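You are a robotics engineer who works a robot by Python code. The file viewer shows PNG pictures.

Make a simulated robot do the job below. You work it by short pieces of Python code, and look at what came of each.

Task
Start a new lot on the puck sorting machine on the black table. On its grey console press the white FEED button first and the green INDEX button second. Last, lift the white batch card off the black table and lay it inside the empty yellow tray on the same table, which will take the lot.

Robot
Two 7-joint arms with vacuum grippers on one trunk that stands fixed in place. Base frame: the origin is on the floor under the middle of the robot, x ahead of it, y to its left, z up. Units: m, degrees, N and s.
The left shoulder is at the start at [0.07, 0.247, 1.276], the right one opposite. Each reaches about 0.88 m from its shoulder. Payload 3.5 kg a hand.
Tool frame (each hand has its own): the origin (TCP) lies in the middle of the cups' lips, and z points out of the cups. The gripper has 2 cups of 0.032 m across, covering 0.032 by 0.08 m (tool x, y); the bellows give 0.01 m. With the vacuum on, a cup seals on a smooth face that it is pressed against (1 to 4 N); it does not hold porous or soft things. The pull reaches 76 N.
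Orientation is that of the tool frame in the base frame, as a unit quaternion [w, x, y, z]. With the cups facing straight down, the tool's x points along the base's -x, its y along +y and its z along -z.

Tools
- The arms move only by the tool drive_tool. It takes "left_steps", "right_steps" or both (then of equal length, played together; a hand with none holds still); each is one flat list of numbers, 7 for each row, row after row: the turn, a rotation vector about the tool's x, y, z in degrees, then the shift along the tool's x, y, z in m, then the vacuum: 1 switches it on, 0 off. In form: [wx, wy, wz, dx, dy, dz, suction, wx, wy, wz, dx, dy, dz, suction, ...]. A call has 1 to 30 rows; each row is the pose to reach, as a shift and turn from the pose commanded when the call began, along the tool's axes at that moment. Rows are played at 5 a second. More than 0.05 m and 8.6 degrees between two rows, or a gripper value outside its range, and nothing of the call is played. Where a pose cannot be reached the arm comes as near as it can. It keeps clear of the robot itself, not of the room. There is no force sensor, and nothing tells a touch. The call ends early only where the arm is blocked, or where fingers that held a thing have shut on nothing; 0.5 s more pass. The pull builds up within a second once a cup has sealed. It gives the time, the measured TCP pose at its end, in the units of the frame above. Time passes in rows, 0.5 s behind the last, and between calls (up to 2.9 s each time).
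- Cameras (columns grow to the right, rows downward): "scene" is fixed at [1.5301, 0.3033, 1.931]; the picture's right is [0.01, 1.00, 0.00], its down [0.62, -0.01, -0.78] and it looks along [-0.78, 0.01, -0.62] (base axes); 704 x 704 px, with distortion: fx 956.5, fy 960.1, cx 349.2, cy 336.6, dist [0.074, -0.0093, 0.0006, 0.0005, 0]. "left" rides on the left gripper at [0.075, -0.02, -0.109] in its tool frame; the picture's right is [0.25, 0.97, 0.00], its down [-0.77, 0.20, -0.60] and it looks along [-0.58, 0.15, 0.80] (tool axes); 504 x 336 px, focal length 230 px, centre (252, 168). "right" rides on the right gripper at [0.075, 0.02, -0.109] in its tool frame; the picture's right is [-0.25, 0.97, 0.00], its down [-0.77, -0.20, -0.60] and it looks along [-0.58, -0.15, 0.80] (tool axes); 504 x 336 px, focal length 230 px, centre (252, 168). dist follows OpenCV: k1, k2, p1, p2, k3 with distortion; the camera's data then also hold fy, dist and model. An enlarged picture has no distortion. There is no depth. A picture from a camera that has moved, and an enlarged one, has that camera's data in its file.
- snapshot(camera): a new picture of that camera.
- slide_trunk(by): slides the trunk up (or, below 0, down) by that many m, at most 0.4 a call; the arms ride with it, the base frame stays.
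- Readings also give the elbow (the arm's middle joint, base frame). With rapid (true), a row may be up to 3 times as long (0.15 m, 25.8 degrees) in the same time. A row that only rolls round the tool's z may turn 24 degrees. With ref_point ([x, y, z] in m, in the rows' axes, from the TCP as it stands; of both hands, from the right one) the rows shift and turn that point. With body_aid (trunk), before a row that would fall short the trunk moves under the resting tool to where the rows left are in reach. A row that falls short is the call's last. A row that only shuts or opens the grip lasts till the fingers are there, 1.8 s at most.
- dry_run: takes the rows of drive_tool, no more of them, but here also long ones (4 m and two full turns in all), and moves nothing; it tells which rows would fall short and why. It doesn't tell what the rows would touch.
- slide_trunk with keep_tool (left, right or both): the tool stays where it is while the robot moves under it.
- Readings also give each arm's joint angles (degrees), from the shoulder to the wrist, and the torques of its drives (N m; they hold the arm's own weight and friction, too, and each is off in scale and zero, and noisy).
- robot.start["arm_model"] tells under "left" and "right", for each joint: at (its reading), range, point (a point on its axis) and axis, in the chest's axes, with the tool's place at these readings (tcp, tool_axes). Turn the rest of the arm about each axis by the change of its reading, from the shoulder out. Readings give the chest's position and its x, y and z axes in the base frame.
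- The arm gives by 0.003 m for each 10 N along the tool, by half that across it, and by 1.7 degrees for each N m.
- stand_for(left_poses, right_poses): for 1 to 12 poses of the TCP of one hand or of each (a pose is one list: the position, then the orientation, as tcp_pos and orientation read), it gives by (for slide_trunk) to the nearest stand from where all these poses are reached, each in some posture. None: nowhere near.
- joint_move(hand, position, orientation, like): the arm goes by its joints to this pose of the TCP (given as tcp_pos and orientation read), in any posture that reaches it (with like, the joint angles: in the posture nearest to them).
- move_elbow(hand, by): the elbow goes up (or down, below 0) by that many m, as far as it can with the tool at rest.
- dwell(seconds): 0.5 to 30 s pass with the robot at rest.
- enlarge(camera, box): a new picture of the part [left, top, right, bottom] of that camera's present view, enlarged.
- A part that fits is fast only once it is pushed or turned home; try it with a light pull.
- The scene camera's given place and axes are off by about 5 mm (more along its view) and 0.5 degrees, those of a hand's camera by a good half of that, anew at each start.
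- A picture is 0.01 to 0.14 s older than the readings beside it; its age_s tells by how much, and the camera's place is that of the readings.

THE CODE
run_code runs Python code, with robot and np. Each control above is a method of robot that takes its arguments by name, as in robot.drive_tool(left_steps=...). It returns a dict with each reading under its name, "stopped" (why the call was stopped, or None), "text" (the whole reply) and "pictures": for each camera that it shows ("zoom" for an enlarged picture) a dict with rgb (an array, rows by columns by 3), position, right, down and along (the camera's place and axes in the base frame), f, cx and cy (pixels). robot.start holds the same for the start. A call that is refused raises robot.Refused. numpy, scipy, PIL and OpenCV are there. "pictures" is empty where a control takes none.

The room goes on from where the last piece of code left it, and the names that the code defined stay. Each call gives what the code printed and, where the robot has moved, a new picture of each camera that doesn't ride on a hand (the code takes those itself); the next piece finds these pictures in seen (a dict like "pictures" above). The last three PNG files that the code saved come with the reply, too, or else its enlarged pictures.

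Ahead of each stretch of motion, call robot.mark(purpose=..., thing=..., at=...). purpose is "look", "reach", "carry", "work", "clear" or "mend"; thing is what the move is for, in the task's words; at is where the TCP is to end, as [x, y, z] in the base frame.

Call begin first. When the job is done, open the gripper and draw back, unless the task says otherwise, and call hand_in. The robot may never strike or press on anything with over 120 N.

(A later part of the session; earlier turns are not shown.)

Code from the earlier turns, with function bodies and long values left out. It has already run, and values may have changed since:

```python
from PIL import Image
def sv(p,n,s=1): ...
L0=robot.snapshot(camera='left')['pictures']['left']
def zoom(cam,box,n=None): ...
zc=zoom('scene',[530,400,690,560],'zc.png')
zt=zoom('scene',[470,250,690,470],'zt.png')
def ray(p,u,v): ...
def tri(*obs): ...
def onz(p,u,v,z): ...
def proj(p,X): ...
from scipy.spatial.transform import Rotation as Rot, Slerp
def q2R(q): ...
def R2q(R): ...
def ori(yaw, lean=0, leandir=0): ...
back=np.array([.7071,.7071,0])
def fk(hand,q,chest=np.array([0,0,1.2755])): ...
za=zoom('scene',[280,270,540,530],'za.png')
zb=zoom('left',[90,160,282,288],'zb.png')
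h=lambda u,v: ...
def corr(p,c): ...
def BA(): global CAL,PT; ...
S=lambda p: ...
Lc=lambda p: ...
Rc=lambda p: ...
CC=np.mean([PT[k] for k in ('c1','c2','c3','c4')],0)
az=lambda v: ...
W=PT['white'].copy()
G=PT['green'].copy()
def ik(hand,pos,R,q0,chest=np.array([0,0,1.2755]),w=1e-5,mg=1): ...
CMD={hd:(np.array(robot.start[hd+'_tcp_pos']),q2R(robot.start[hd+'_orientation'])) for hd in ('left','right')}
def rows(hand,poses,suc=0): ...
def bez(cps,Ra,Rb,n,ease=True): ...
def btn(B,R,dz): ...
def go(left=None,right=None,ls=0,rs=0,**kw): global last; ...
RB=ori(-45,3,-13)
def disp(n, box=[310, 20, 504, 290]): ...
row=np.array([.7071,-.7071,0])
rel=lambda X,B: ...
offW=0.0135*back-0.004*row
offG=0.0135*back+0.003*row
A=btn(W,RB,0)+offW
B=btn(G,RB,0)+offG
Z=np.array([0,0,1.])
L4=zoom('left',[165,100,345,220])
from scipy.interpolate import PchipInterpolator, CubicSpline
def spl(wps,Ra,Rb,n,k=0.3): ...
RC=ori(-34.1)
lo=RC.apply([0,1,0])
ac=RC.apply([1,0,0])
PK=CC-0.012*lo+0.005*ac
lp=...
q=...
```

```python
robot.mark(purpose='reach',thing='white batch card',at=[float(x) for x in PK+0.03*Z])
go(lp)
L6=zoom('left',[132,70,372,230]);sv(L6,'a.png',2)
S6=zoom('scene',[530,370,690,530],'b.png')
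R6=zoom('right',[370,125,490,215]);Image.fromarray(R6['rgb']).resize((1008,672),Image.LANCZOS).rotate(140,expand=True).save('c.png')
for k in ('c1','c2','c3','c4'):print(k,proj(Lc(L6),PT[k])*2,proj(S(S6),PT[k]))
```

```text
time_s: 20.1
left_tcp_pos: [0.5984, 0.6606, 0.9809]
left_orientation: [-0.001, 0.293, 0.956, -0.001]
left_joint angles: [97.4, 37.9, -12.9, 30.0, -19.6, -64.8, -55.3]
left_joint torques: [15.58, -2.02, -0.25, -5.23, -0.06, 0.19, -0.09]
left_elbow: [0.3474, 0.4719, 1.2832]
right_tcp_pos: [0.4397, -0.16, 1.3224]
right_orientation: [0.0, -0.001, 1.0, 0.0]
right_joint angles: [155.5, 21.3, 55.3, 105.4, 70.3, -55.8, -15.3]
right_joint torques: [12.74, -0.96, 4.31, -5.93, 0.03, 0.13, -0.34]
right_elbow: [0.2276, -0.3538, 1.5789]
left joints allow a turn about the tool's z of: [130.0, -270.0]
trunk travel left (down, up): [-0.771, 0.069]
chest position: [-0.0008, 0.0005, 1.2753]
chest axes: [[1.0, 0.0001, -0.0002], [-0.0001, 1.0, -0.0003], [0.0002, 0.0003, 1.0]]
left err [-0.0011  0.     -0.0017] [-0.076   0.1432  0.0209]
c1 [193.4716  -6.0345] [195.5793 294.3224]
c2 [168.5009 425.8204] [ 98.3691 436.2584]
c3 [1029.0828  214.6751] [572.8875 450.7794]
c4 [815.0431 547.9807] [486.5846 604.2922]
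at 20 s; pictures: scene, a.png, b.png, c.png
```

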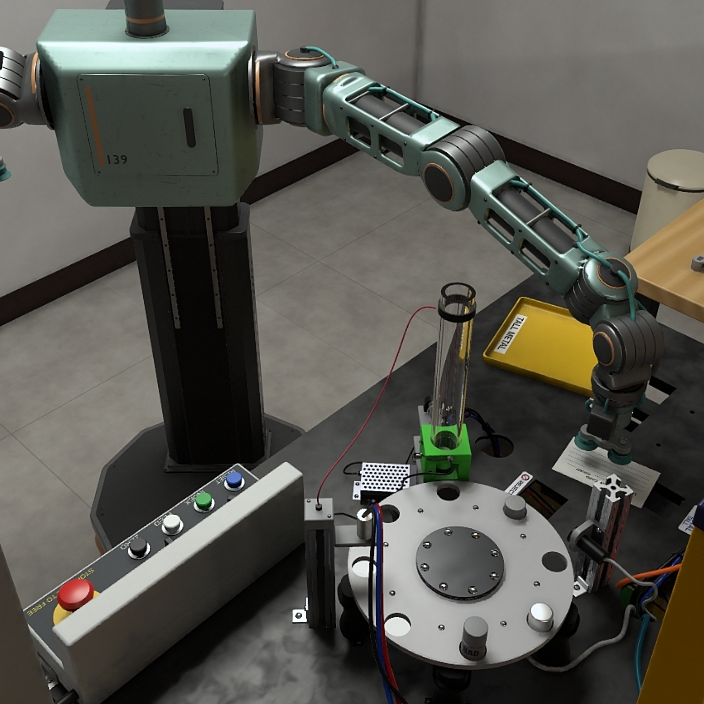

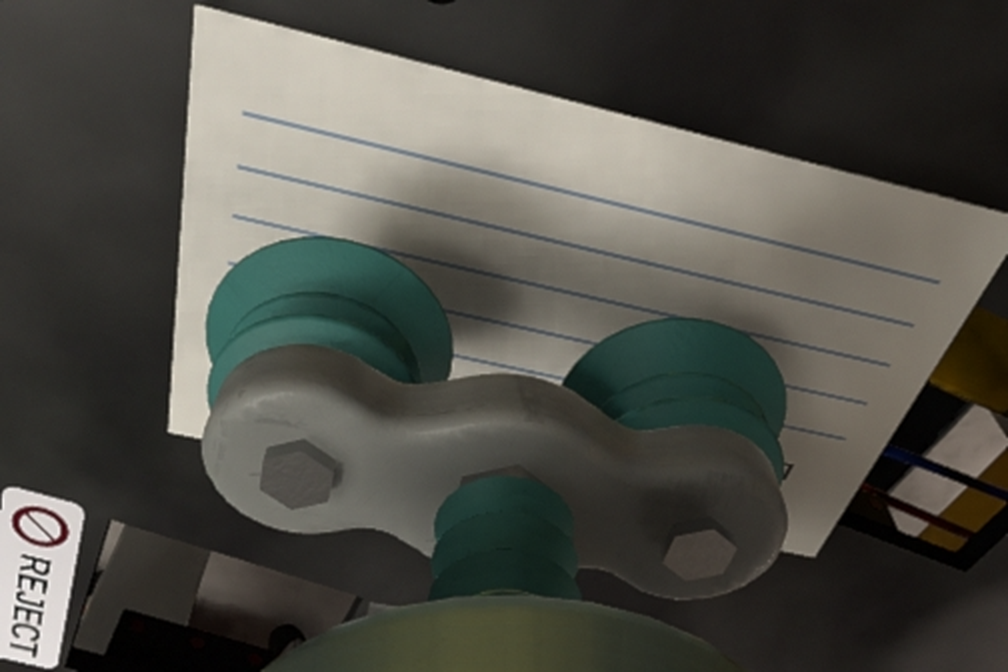

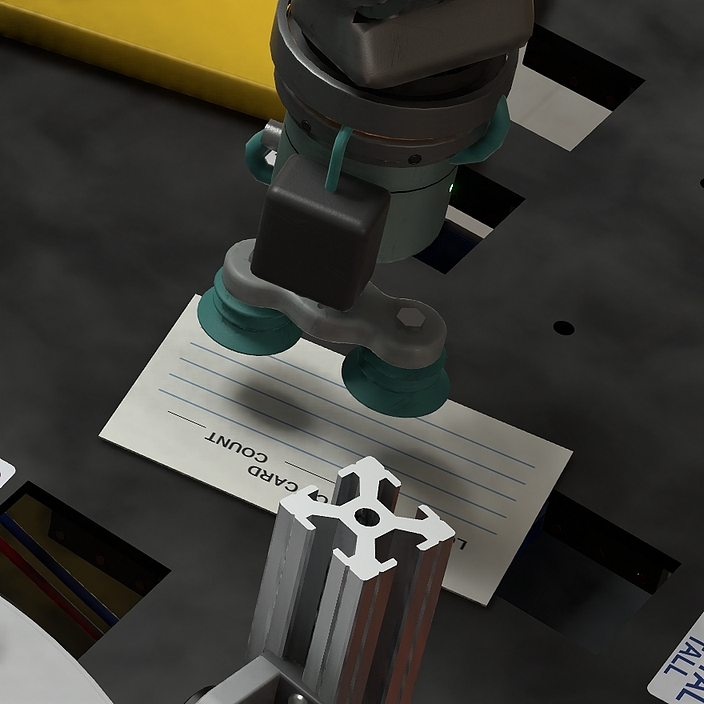

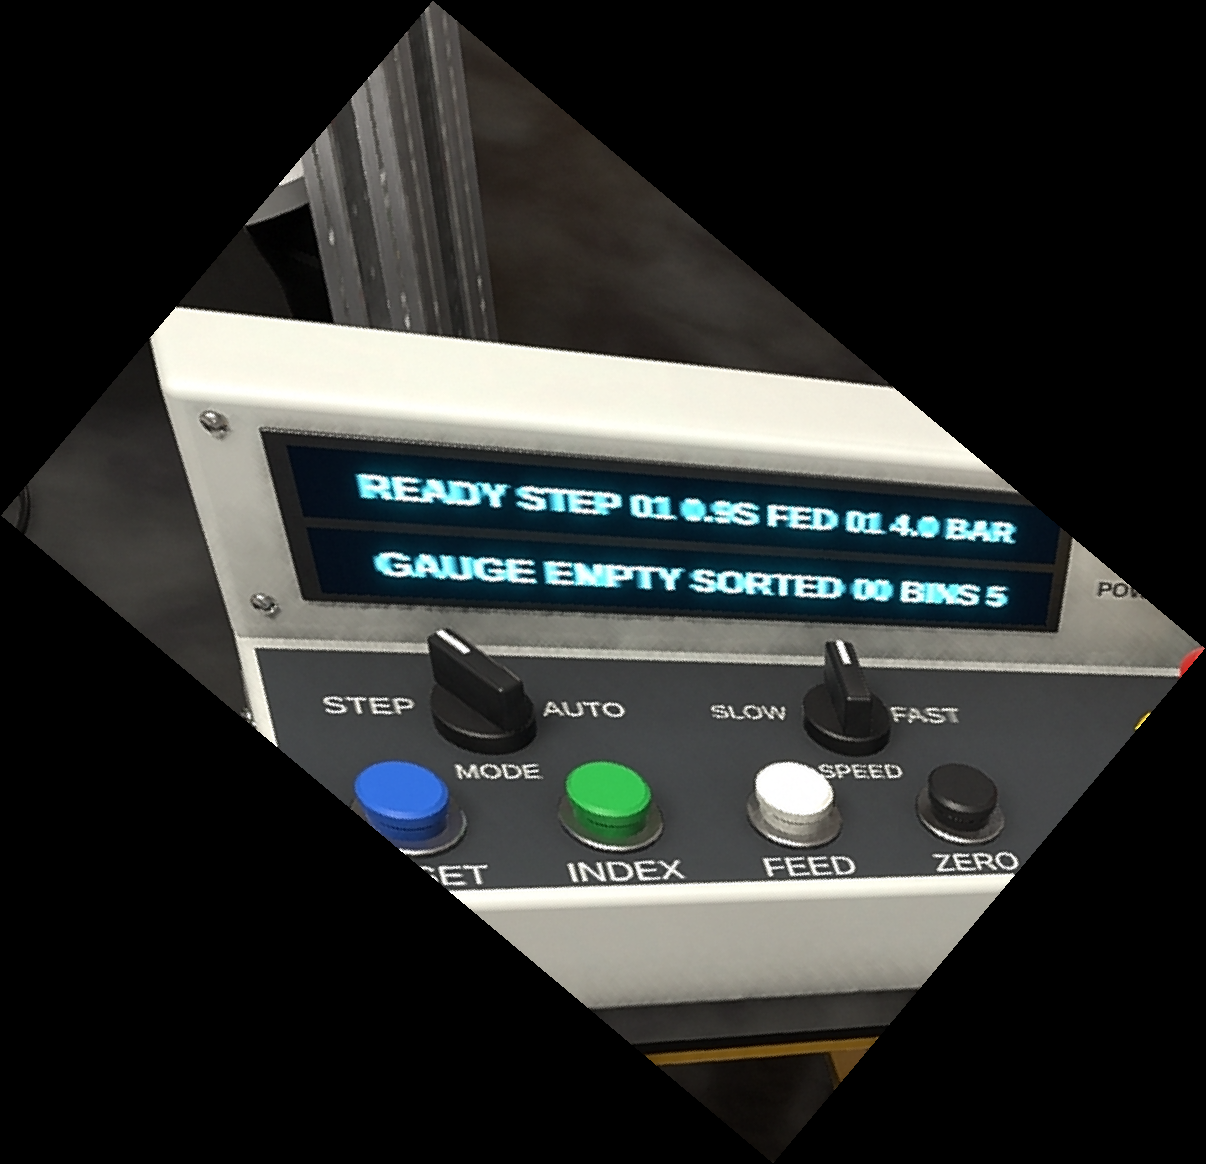

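```python
cs=[tri((S(zc),*a),(Lc(L6),*h(*b))) for a,b in [((196,163),(195,5)),((99,305),(168,432)),((488,473),(817,557))]];print(cs)
zcard=np.mean([c[0][2] for c in cs]);print(zcard);assert abs(zcard-0.952)<0.004
PK[2]=zcard
robot.mark(purpose='reach',thing='white batch card',at=[float(x) for x in PK-0.006*Z])
go([(PK+d*Z,RC) for d in (0.021,0.010,0.002,-0.003,-0.006,-0.006)],ls=[0,0,0,1,1,1])
L7=zoom('left',[112,60,412,260]);sv(L7,'a.png',2)
S7=zoom('scene',[530,370,690,530],'b.png')
```

```text
[(array([0.5443, 0.6363, 0.9535]), [0.0001, 0.0001]), (array([0.6072, 0.5935, 0.9534]), [0.0001, 0.0001]), (array([0.6782, 0.699 , 0.9539]), [0.0, 0.0])]
0.9536027825976049
time_s: 21.5
left_tcp_pos: [0.6002, 0.6598, 0.9502]
left_orientation: [-0.001, 0.293, 0.956, -0.001]
left_joint angles: [89.6, 38.6, -6.5, 22.7, -17.0, -66.3, -57.0]
left_joint torques: [8.56, -0.49, 0.58, -0.5, -0.08, -0.18, -0.16]
left_elbow: [0.346, 0.4727, 1.2434]
right_tcp_pos: [0.438, -0.1609, 1.3218]
right_orientation: [0.0, -0.001, 1.0, 0.0]
right_joint angles: [155.5, 21.4, 55.3, 105.4, 70.2, -55.7, -15.2]
right_joint torques: [12.61, -0.95, 4.69, -5.81, -0.06, 0.09, -0.34]
right_elbow: [0.2276, -0.3538, 1.5789]
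left joints allow a turn about the tool's z of: [120.0, -270.0]
trunk travel left (down, up): [-0.771, 0.069]
chest position: [-0.0003, -0.0008, 1.2761]
chest axes: [[1.0, 0.0, 0.0006], [0.0, 1.0, 0.0008], [-0.0006, -0.0008, 1.0]]
left err [ 0.0007 -0.0008  0.0026] [-0.076   0.1432  0.0209]
at 21 s; pictures: scene, a.png, b.png
```

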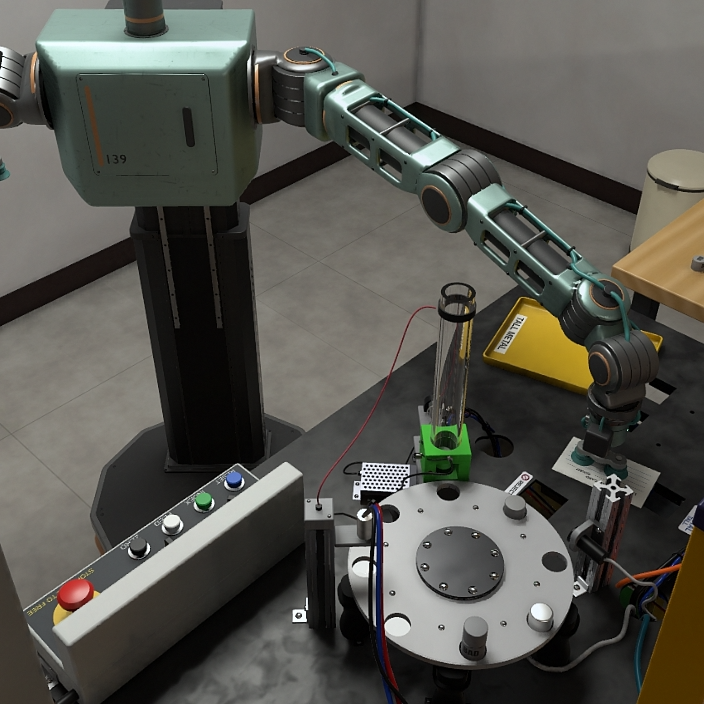

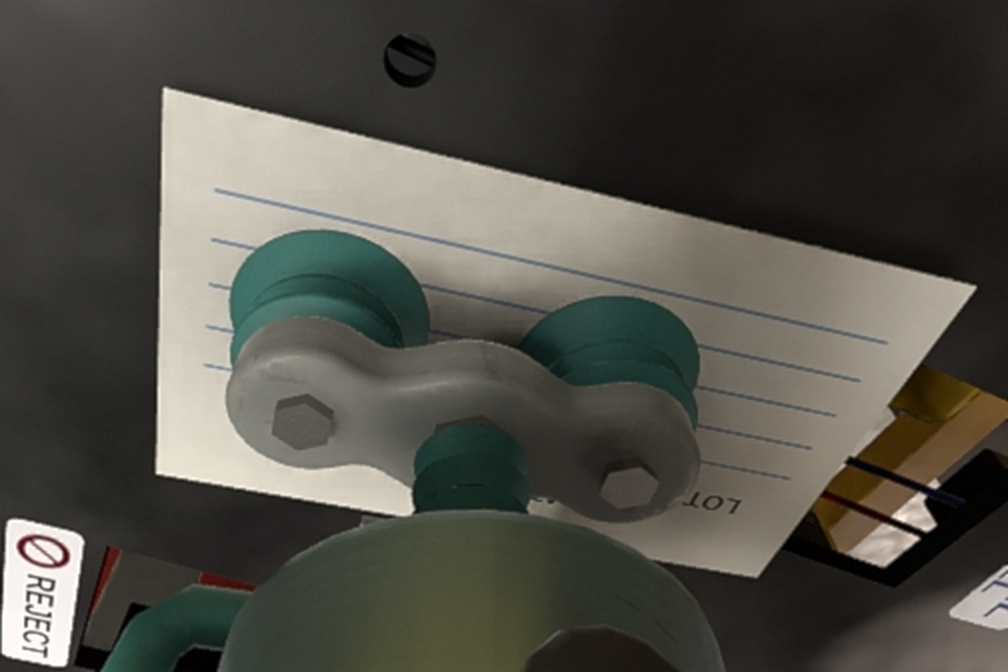

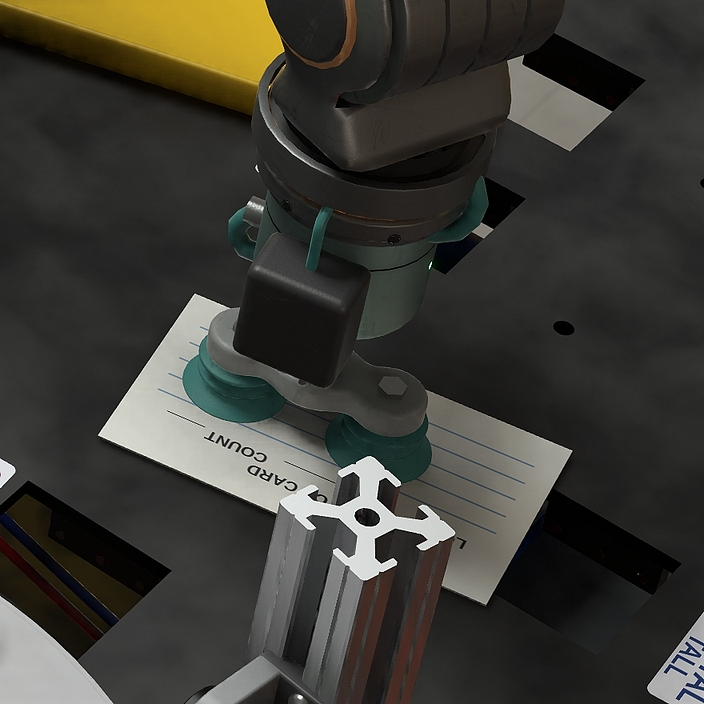

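```python
TC=np.array([onz(S(zt),*a,0.9655) for a in [(48,337),(520,490),(611,278),(168,152)]]);TM=TC.mean(0)
RT=ori(az(TC[1]-TC[0]+TC[2]-TC[3])-90)
PL=TM+0.008*RT.apply([0,1,0])-0.012*RT.apply([0,1,0])+0.005*RT.apply([1,0,0]);PL[2]=zcard+0.003;print(TM,PL)
lp=spl([CMD['left'][0],PK+0.02*Z,0.8*PK+0.2*PL+0.07*Z,0.2*PK+0.8*PL+0.07*Z,PL+0.03*Z],RC,RT,13)
print(np.linalg.norm(np.diff([CMD['left'][0]]+[p for p,_ in lp],axis=0),axis=1).round(3))
t=robot.dry_run(left_steps=rows('left',lp+[(PL-0.005*Z,RT)],1))['text'];print(t);assert 'every row' in t
robot.mark(purpose='carry',thing='white batch card',at=[float(x) for x in PL+0.03*Z])
go(lp,ls=1)
L8=robot.snapshot(camera='left')['pictures']['left'];sv(L8,'a.png',2)
S8=zoom('scene',[470,250,690,470],'b.png')
```

```text
[0.3535 0.6701 0.9655] [0.3472 0.6689 0.9566]
[0.009 0.017 0.024 0.031 0.031 0.031 0.031 0.031 0.031 0.031 0.025 0.017
 0.009]
every row is in reach
time_s: 24.5
left_tcp_pos: [0.3463, 0.6681, 0.9844]
left_orientation: [-0.001, 0.244, 0.97, -0.002]
left_joint angles: [127.6, 34.1, -52.1, 93.6, -27.7, -27.3, -70.7]
left_joint torques: [7.91, -7.12, -0.56, -1.23, 0.13, 0.03, -0.13]
left_elbow: [0.302, 0.466, 1.433]
right_tcp_pos: [0.4381, -0.1615, 1.3223]
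right_orientation: [0.0, -0.001, 1.0, 0.0]
right_joint angles: [155.5, 21.3, 55.3, 105.4, 70.2, -55.8, -15.3]
right_joint torques: [12.52, -0.32, 5.11, -5.5, -0.06, 0.2, -0.27]
right_elbow: [0.2276, -0.3538, 1.5789]
left joints allow a turn about the tool's z of: [120.0, -290.0]
trunk travel left (down, up): [-0.771, 0.069]
chest position: [0.0, 0.0002, 1.2749]
chest axes: [[1.0, 0.0, 0.0002], [0.0, 1.0, -0.0001], [-0.0002, 0.0001, 1.0]]
left err [-0.0009 -0.0008 -0.0022] [-0.1941  0.1672  0.1153]
at 24 s; pictures: scene, a.png, b.png
```

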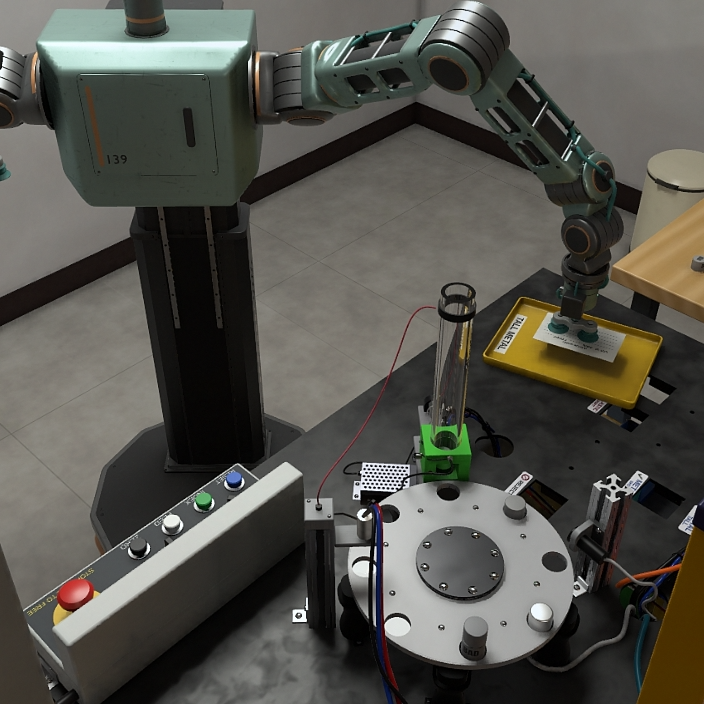

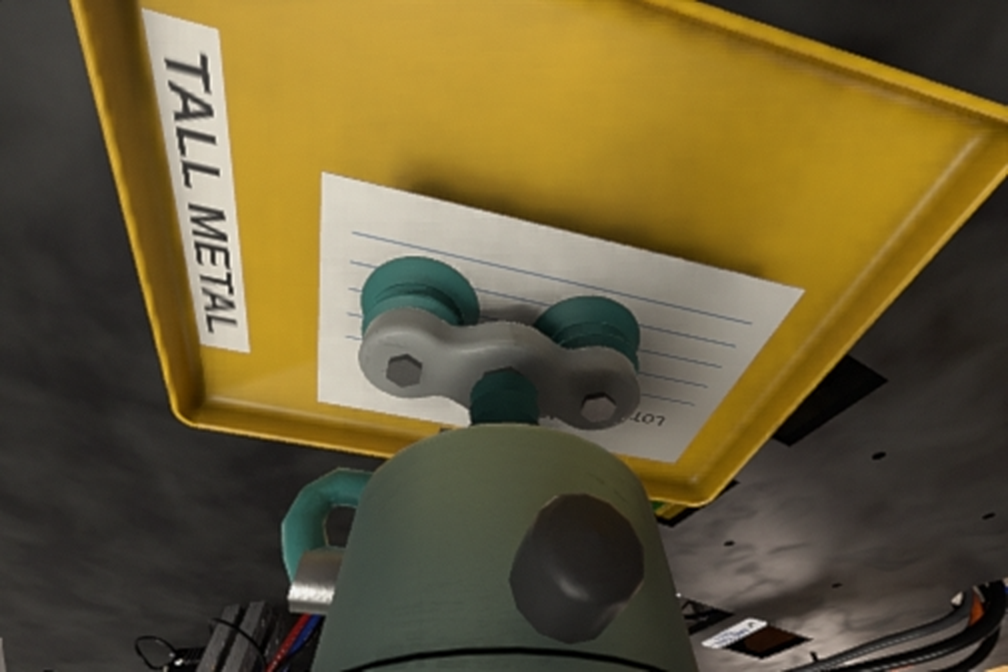

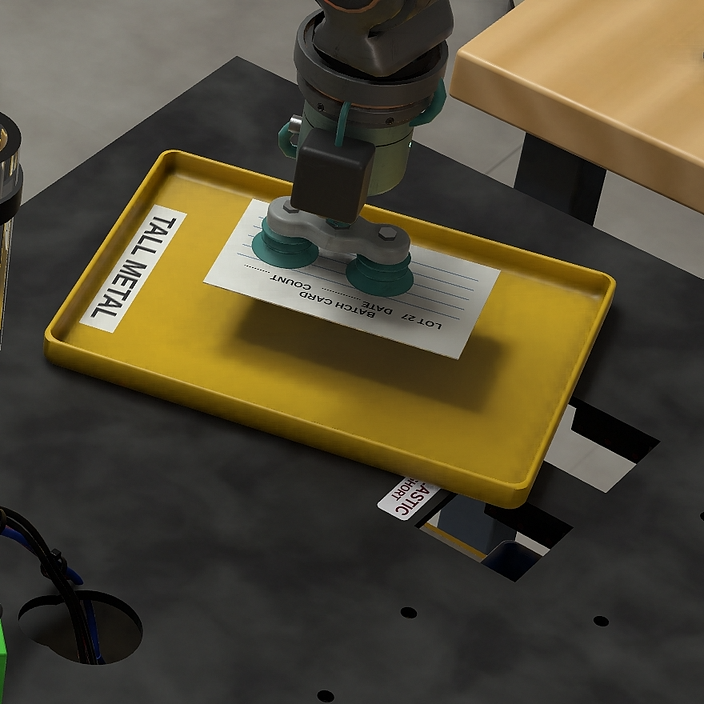

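```python
for a,b in [((114,333),(249,352)),((187,213),(218,29)),((80,322),(201,344))]: print('floor',tri((S(S8),*a),(Lc(L8),*h(*b))))
for a,b in [((252,199),(323,172)),((204,281),(318,401)),((501,270),(804,290)),((459,359),(674,463))]: print('card',tri((S(S8),*a),(Lc(L8),*h(*b))))
```

```text
floor (array([0.3575, 0.5619, 0.9541]), [0.0002, 0.0002])
floor (array([0.2604, 0.6136, 0.9541]), [0.0004, 0.0004])
floor (array([0.3493, 0.5461, 0.9544]), [0.0001, 0.0001])
card (array([0.2927, 0.638 , 0.9876]), [0.0004, 0.0004])
card (array([0.3597, 0.6026, 0.9884]), [0.0001, 0.0001])
card (array([0.3523, 0.7502, 0.9882]), [0.0, 0.0])
card (array([0.4198, 0.7145, 0.9881]), [0.0001, 0.0001])
at 24 s; pictures: none, as the robot has not moved
```

```python
robot.mark(purpose='carry',thing='white batch card',at=[float(x) for x in PL-0.0025*Z])
go([(PL+d*Z,RT) for d in (0.021,0.010,0.002,-0.0025,-0.0025,-0.0025)],ls=[1,1,1,1,1,0])
END=PL+np.array([-0.01,-0.04,0.19])
robot.mark(purpose='clear',thing='white batch card',at=[float(x) for x in END])
go(spl([CMD['left'][0],PL+0.05*Z,END],RT,RT,9,k=0.45),ls=0)
L9=robot.snapshot(camera='left')['pictures']['left'];sv(L9,'a.png',2)
S9=zoom('scene',[470,250,690,470],'b.png')
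R9=zoom('right',[330,110,490,230]);Image.fromarray(R9['rgb']).resize((1008,672),Image.LANCZOS).rotate(140,expand=True).save('c.png')
```

```text
time_s: 26.1
left_tcp_pos: [0.3484, 0.6671, 0.9543]
left_orientation: [-0.002, 0.244, 0.97, -0.002]
left_joint angles: [123.4, 36.2, -48.7, 91.9, -27.0, -24.9, -70.4]
left_joint torques: [10.56, -9.37, -1.67, -2.42, 0.11, -0.11, -0.07]
left_elbow: [0.3076, 0.4771, 1.4109]
right_tcp_pos: [0.4385, -0.1617, 1.322]
right_orientation: [0.0, -0.001, 1.0, 0.0]
right_joint angles: [155.5, 21.3, 55.3, 105.4, 70.2, -55.8, -15.3]
right_joint torques: [13.17, -1.06, 4.47, -5.77, -0.1, 0.11, -0.33]
right_elbow: [0.2276, -0.3538, 1.5789]
left joints allow a turn about the tool's z of: [130.0, -290.0]
trunk travel left (down, up): [-0.771, 0.069]
chest position: [0.0004, 0.0, 1.2748]
chest axes: [[1.0, 0.0, -0.0001], [0.0, 1.0, 0.0], [0.0001, 0.0, 1.0]]
left err [ 0.0012 -0.0018  0.0002] [-0.166   0.2783  0.1153]
time_s: 28.3
left_tcp_pos: [0.337, 0.6262, 1.1462]
left_orientation: [0.0, 0.244, 0.97, 0.002]
left_joint angles: [146.0, 18.0, -64.5, 104.4, -31.1, -40.2, -70.4]
left_joint torques: [9.93, -9.97, -1.91, -4.34, -0.02, 0.05, -0.18]
left_elbow: [0.2647, 0.3858, 1.5425]
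right_tcp_pos: [0.4385, -0.1617, 1.3221]
right_orientation: [0.0, -0.001, 1.0, 0.0]
right_joint angles: [155.5, 21.3, 55.3, 105.4, 70.3, -55.8, -15.3]
right_joint torques: [12.89, -0.41, 4.37, -5.75, -0.1, 0.1, -0.33]
right_elbow: [0.2276, -0.3538, 1.5789]
left joints allow a turn about the tool's z of: [110.0, -260.0]
trunk travel left (down, up): [-0.771, 0.069]
chest position: [0.0004, 0.0, 1.2749]
chest axes: [[1.0, 0.0, -0.0001], [0.0, 1.0, 0.0], [0.0001, 0.0, 1.0]]
left err [-0.0002 -0.0027 -0.0004] [ 0.2222 -0.0561  0.1153]
at 28 s; pictures: scene, a.png, b.png, c.png
```

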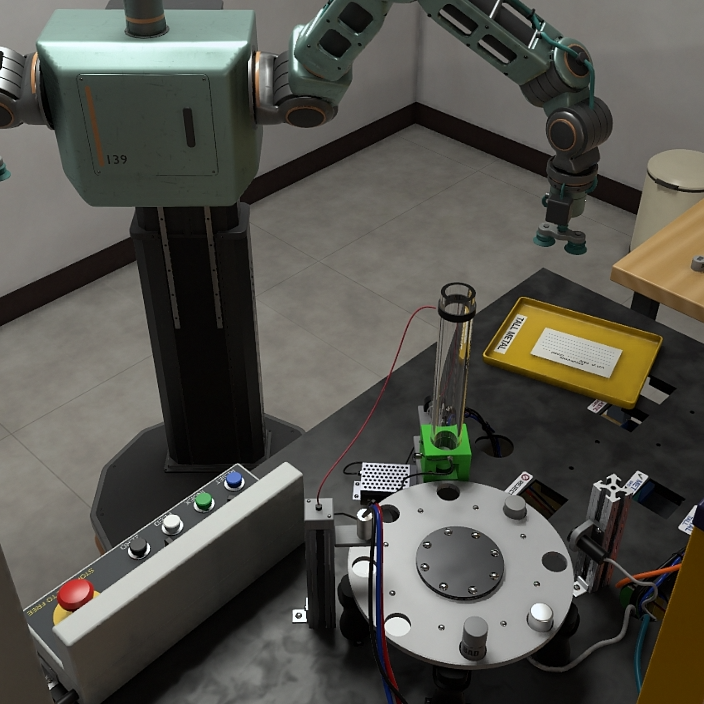

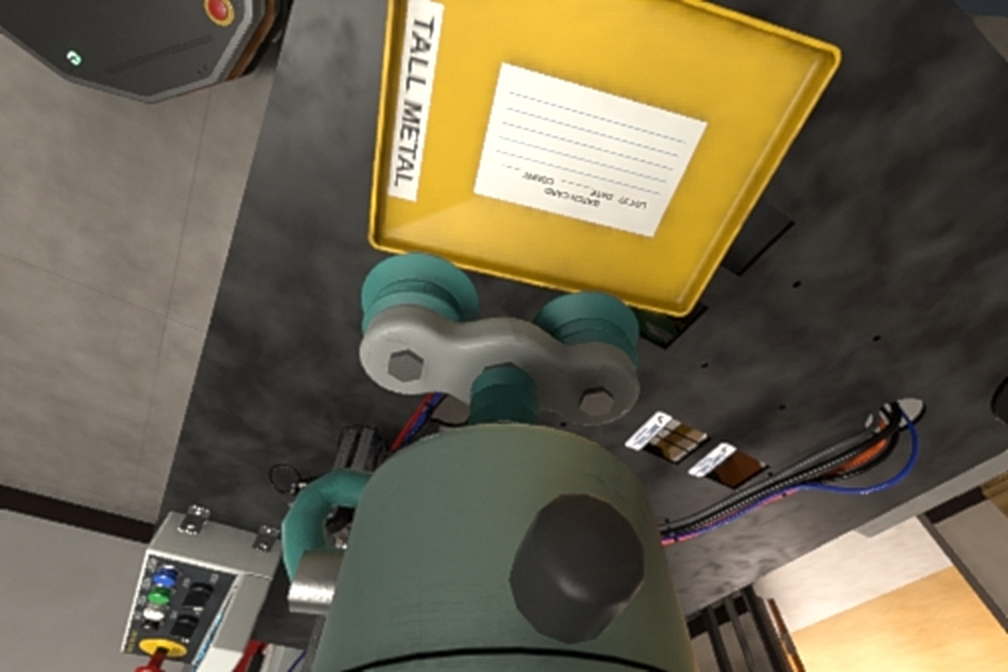

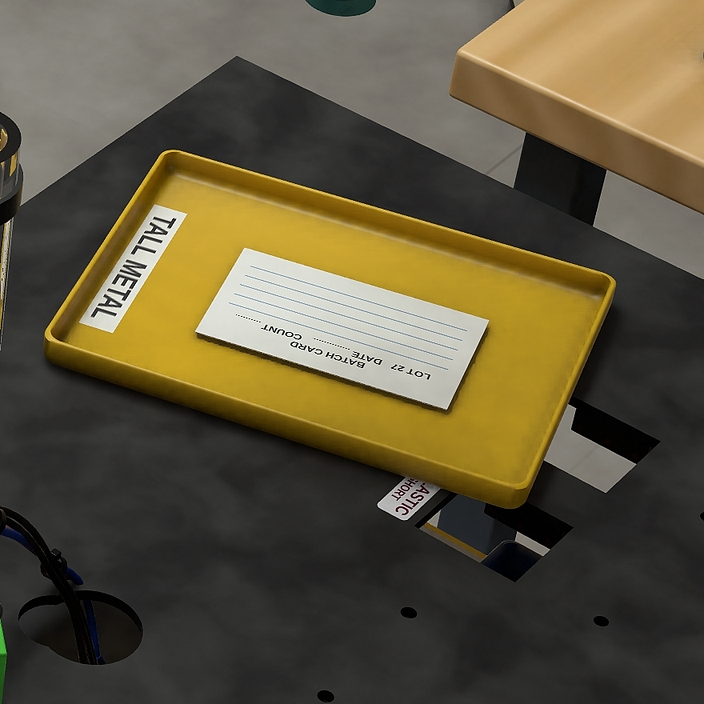

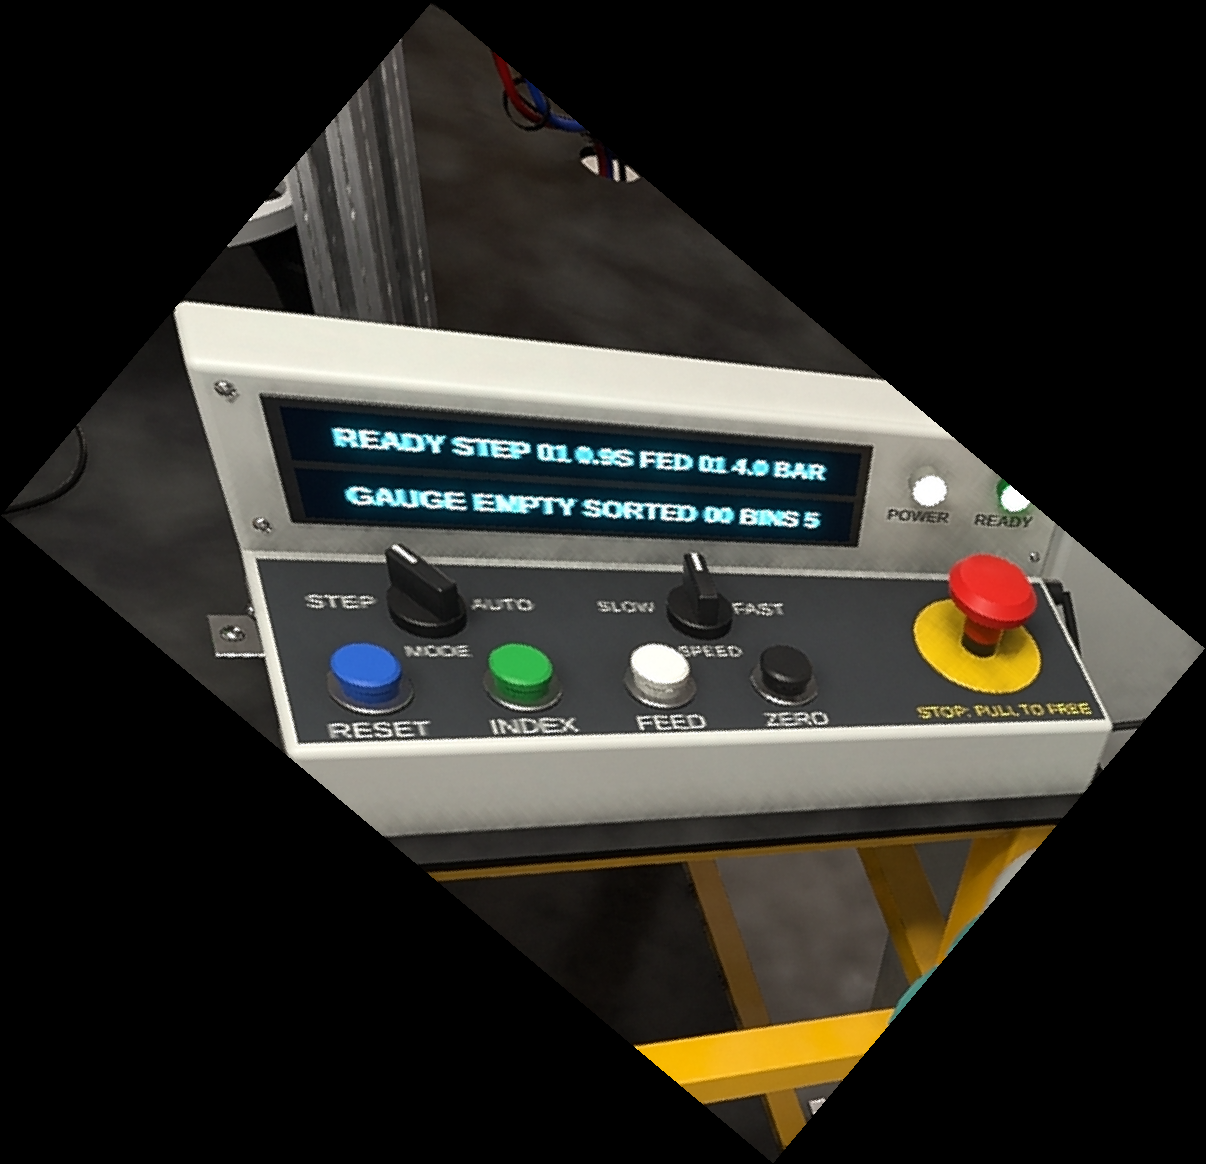

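Request:
hand_in()

```text
Handed in.
```

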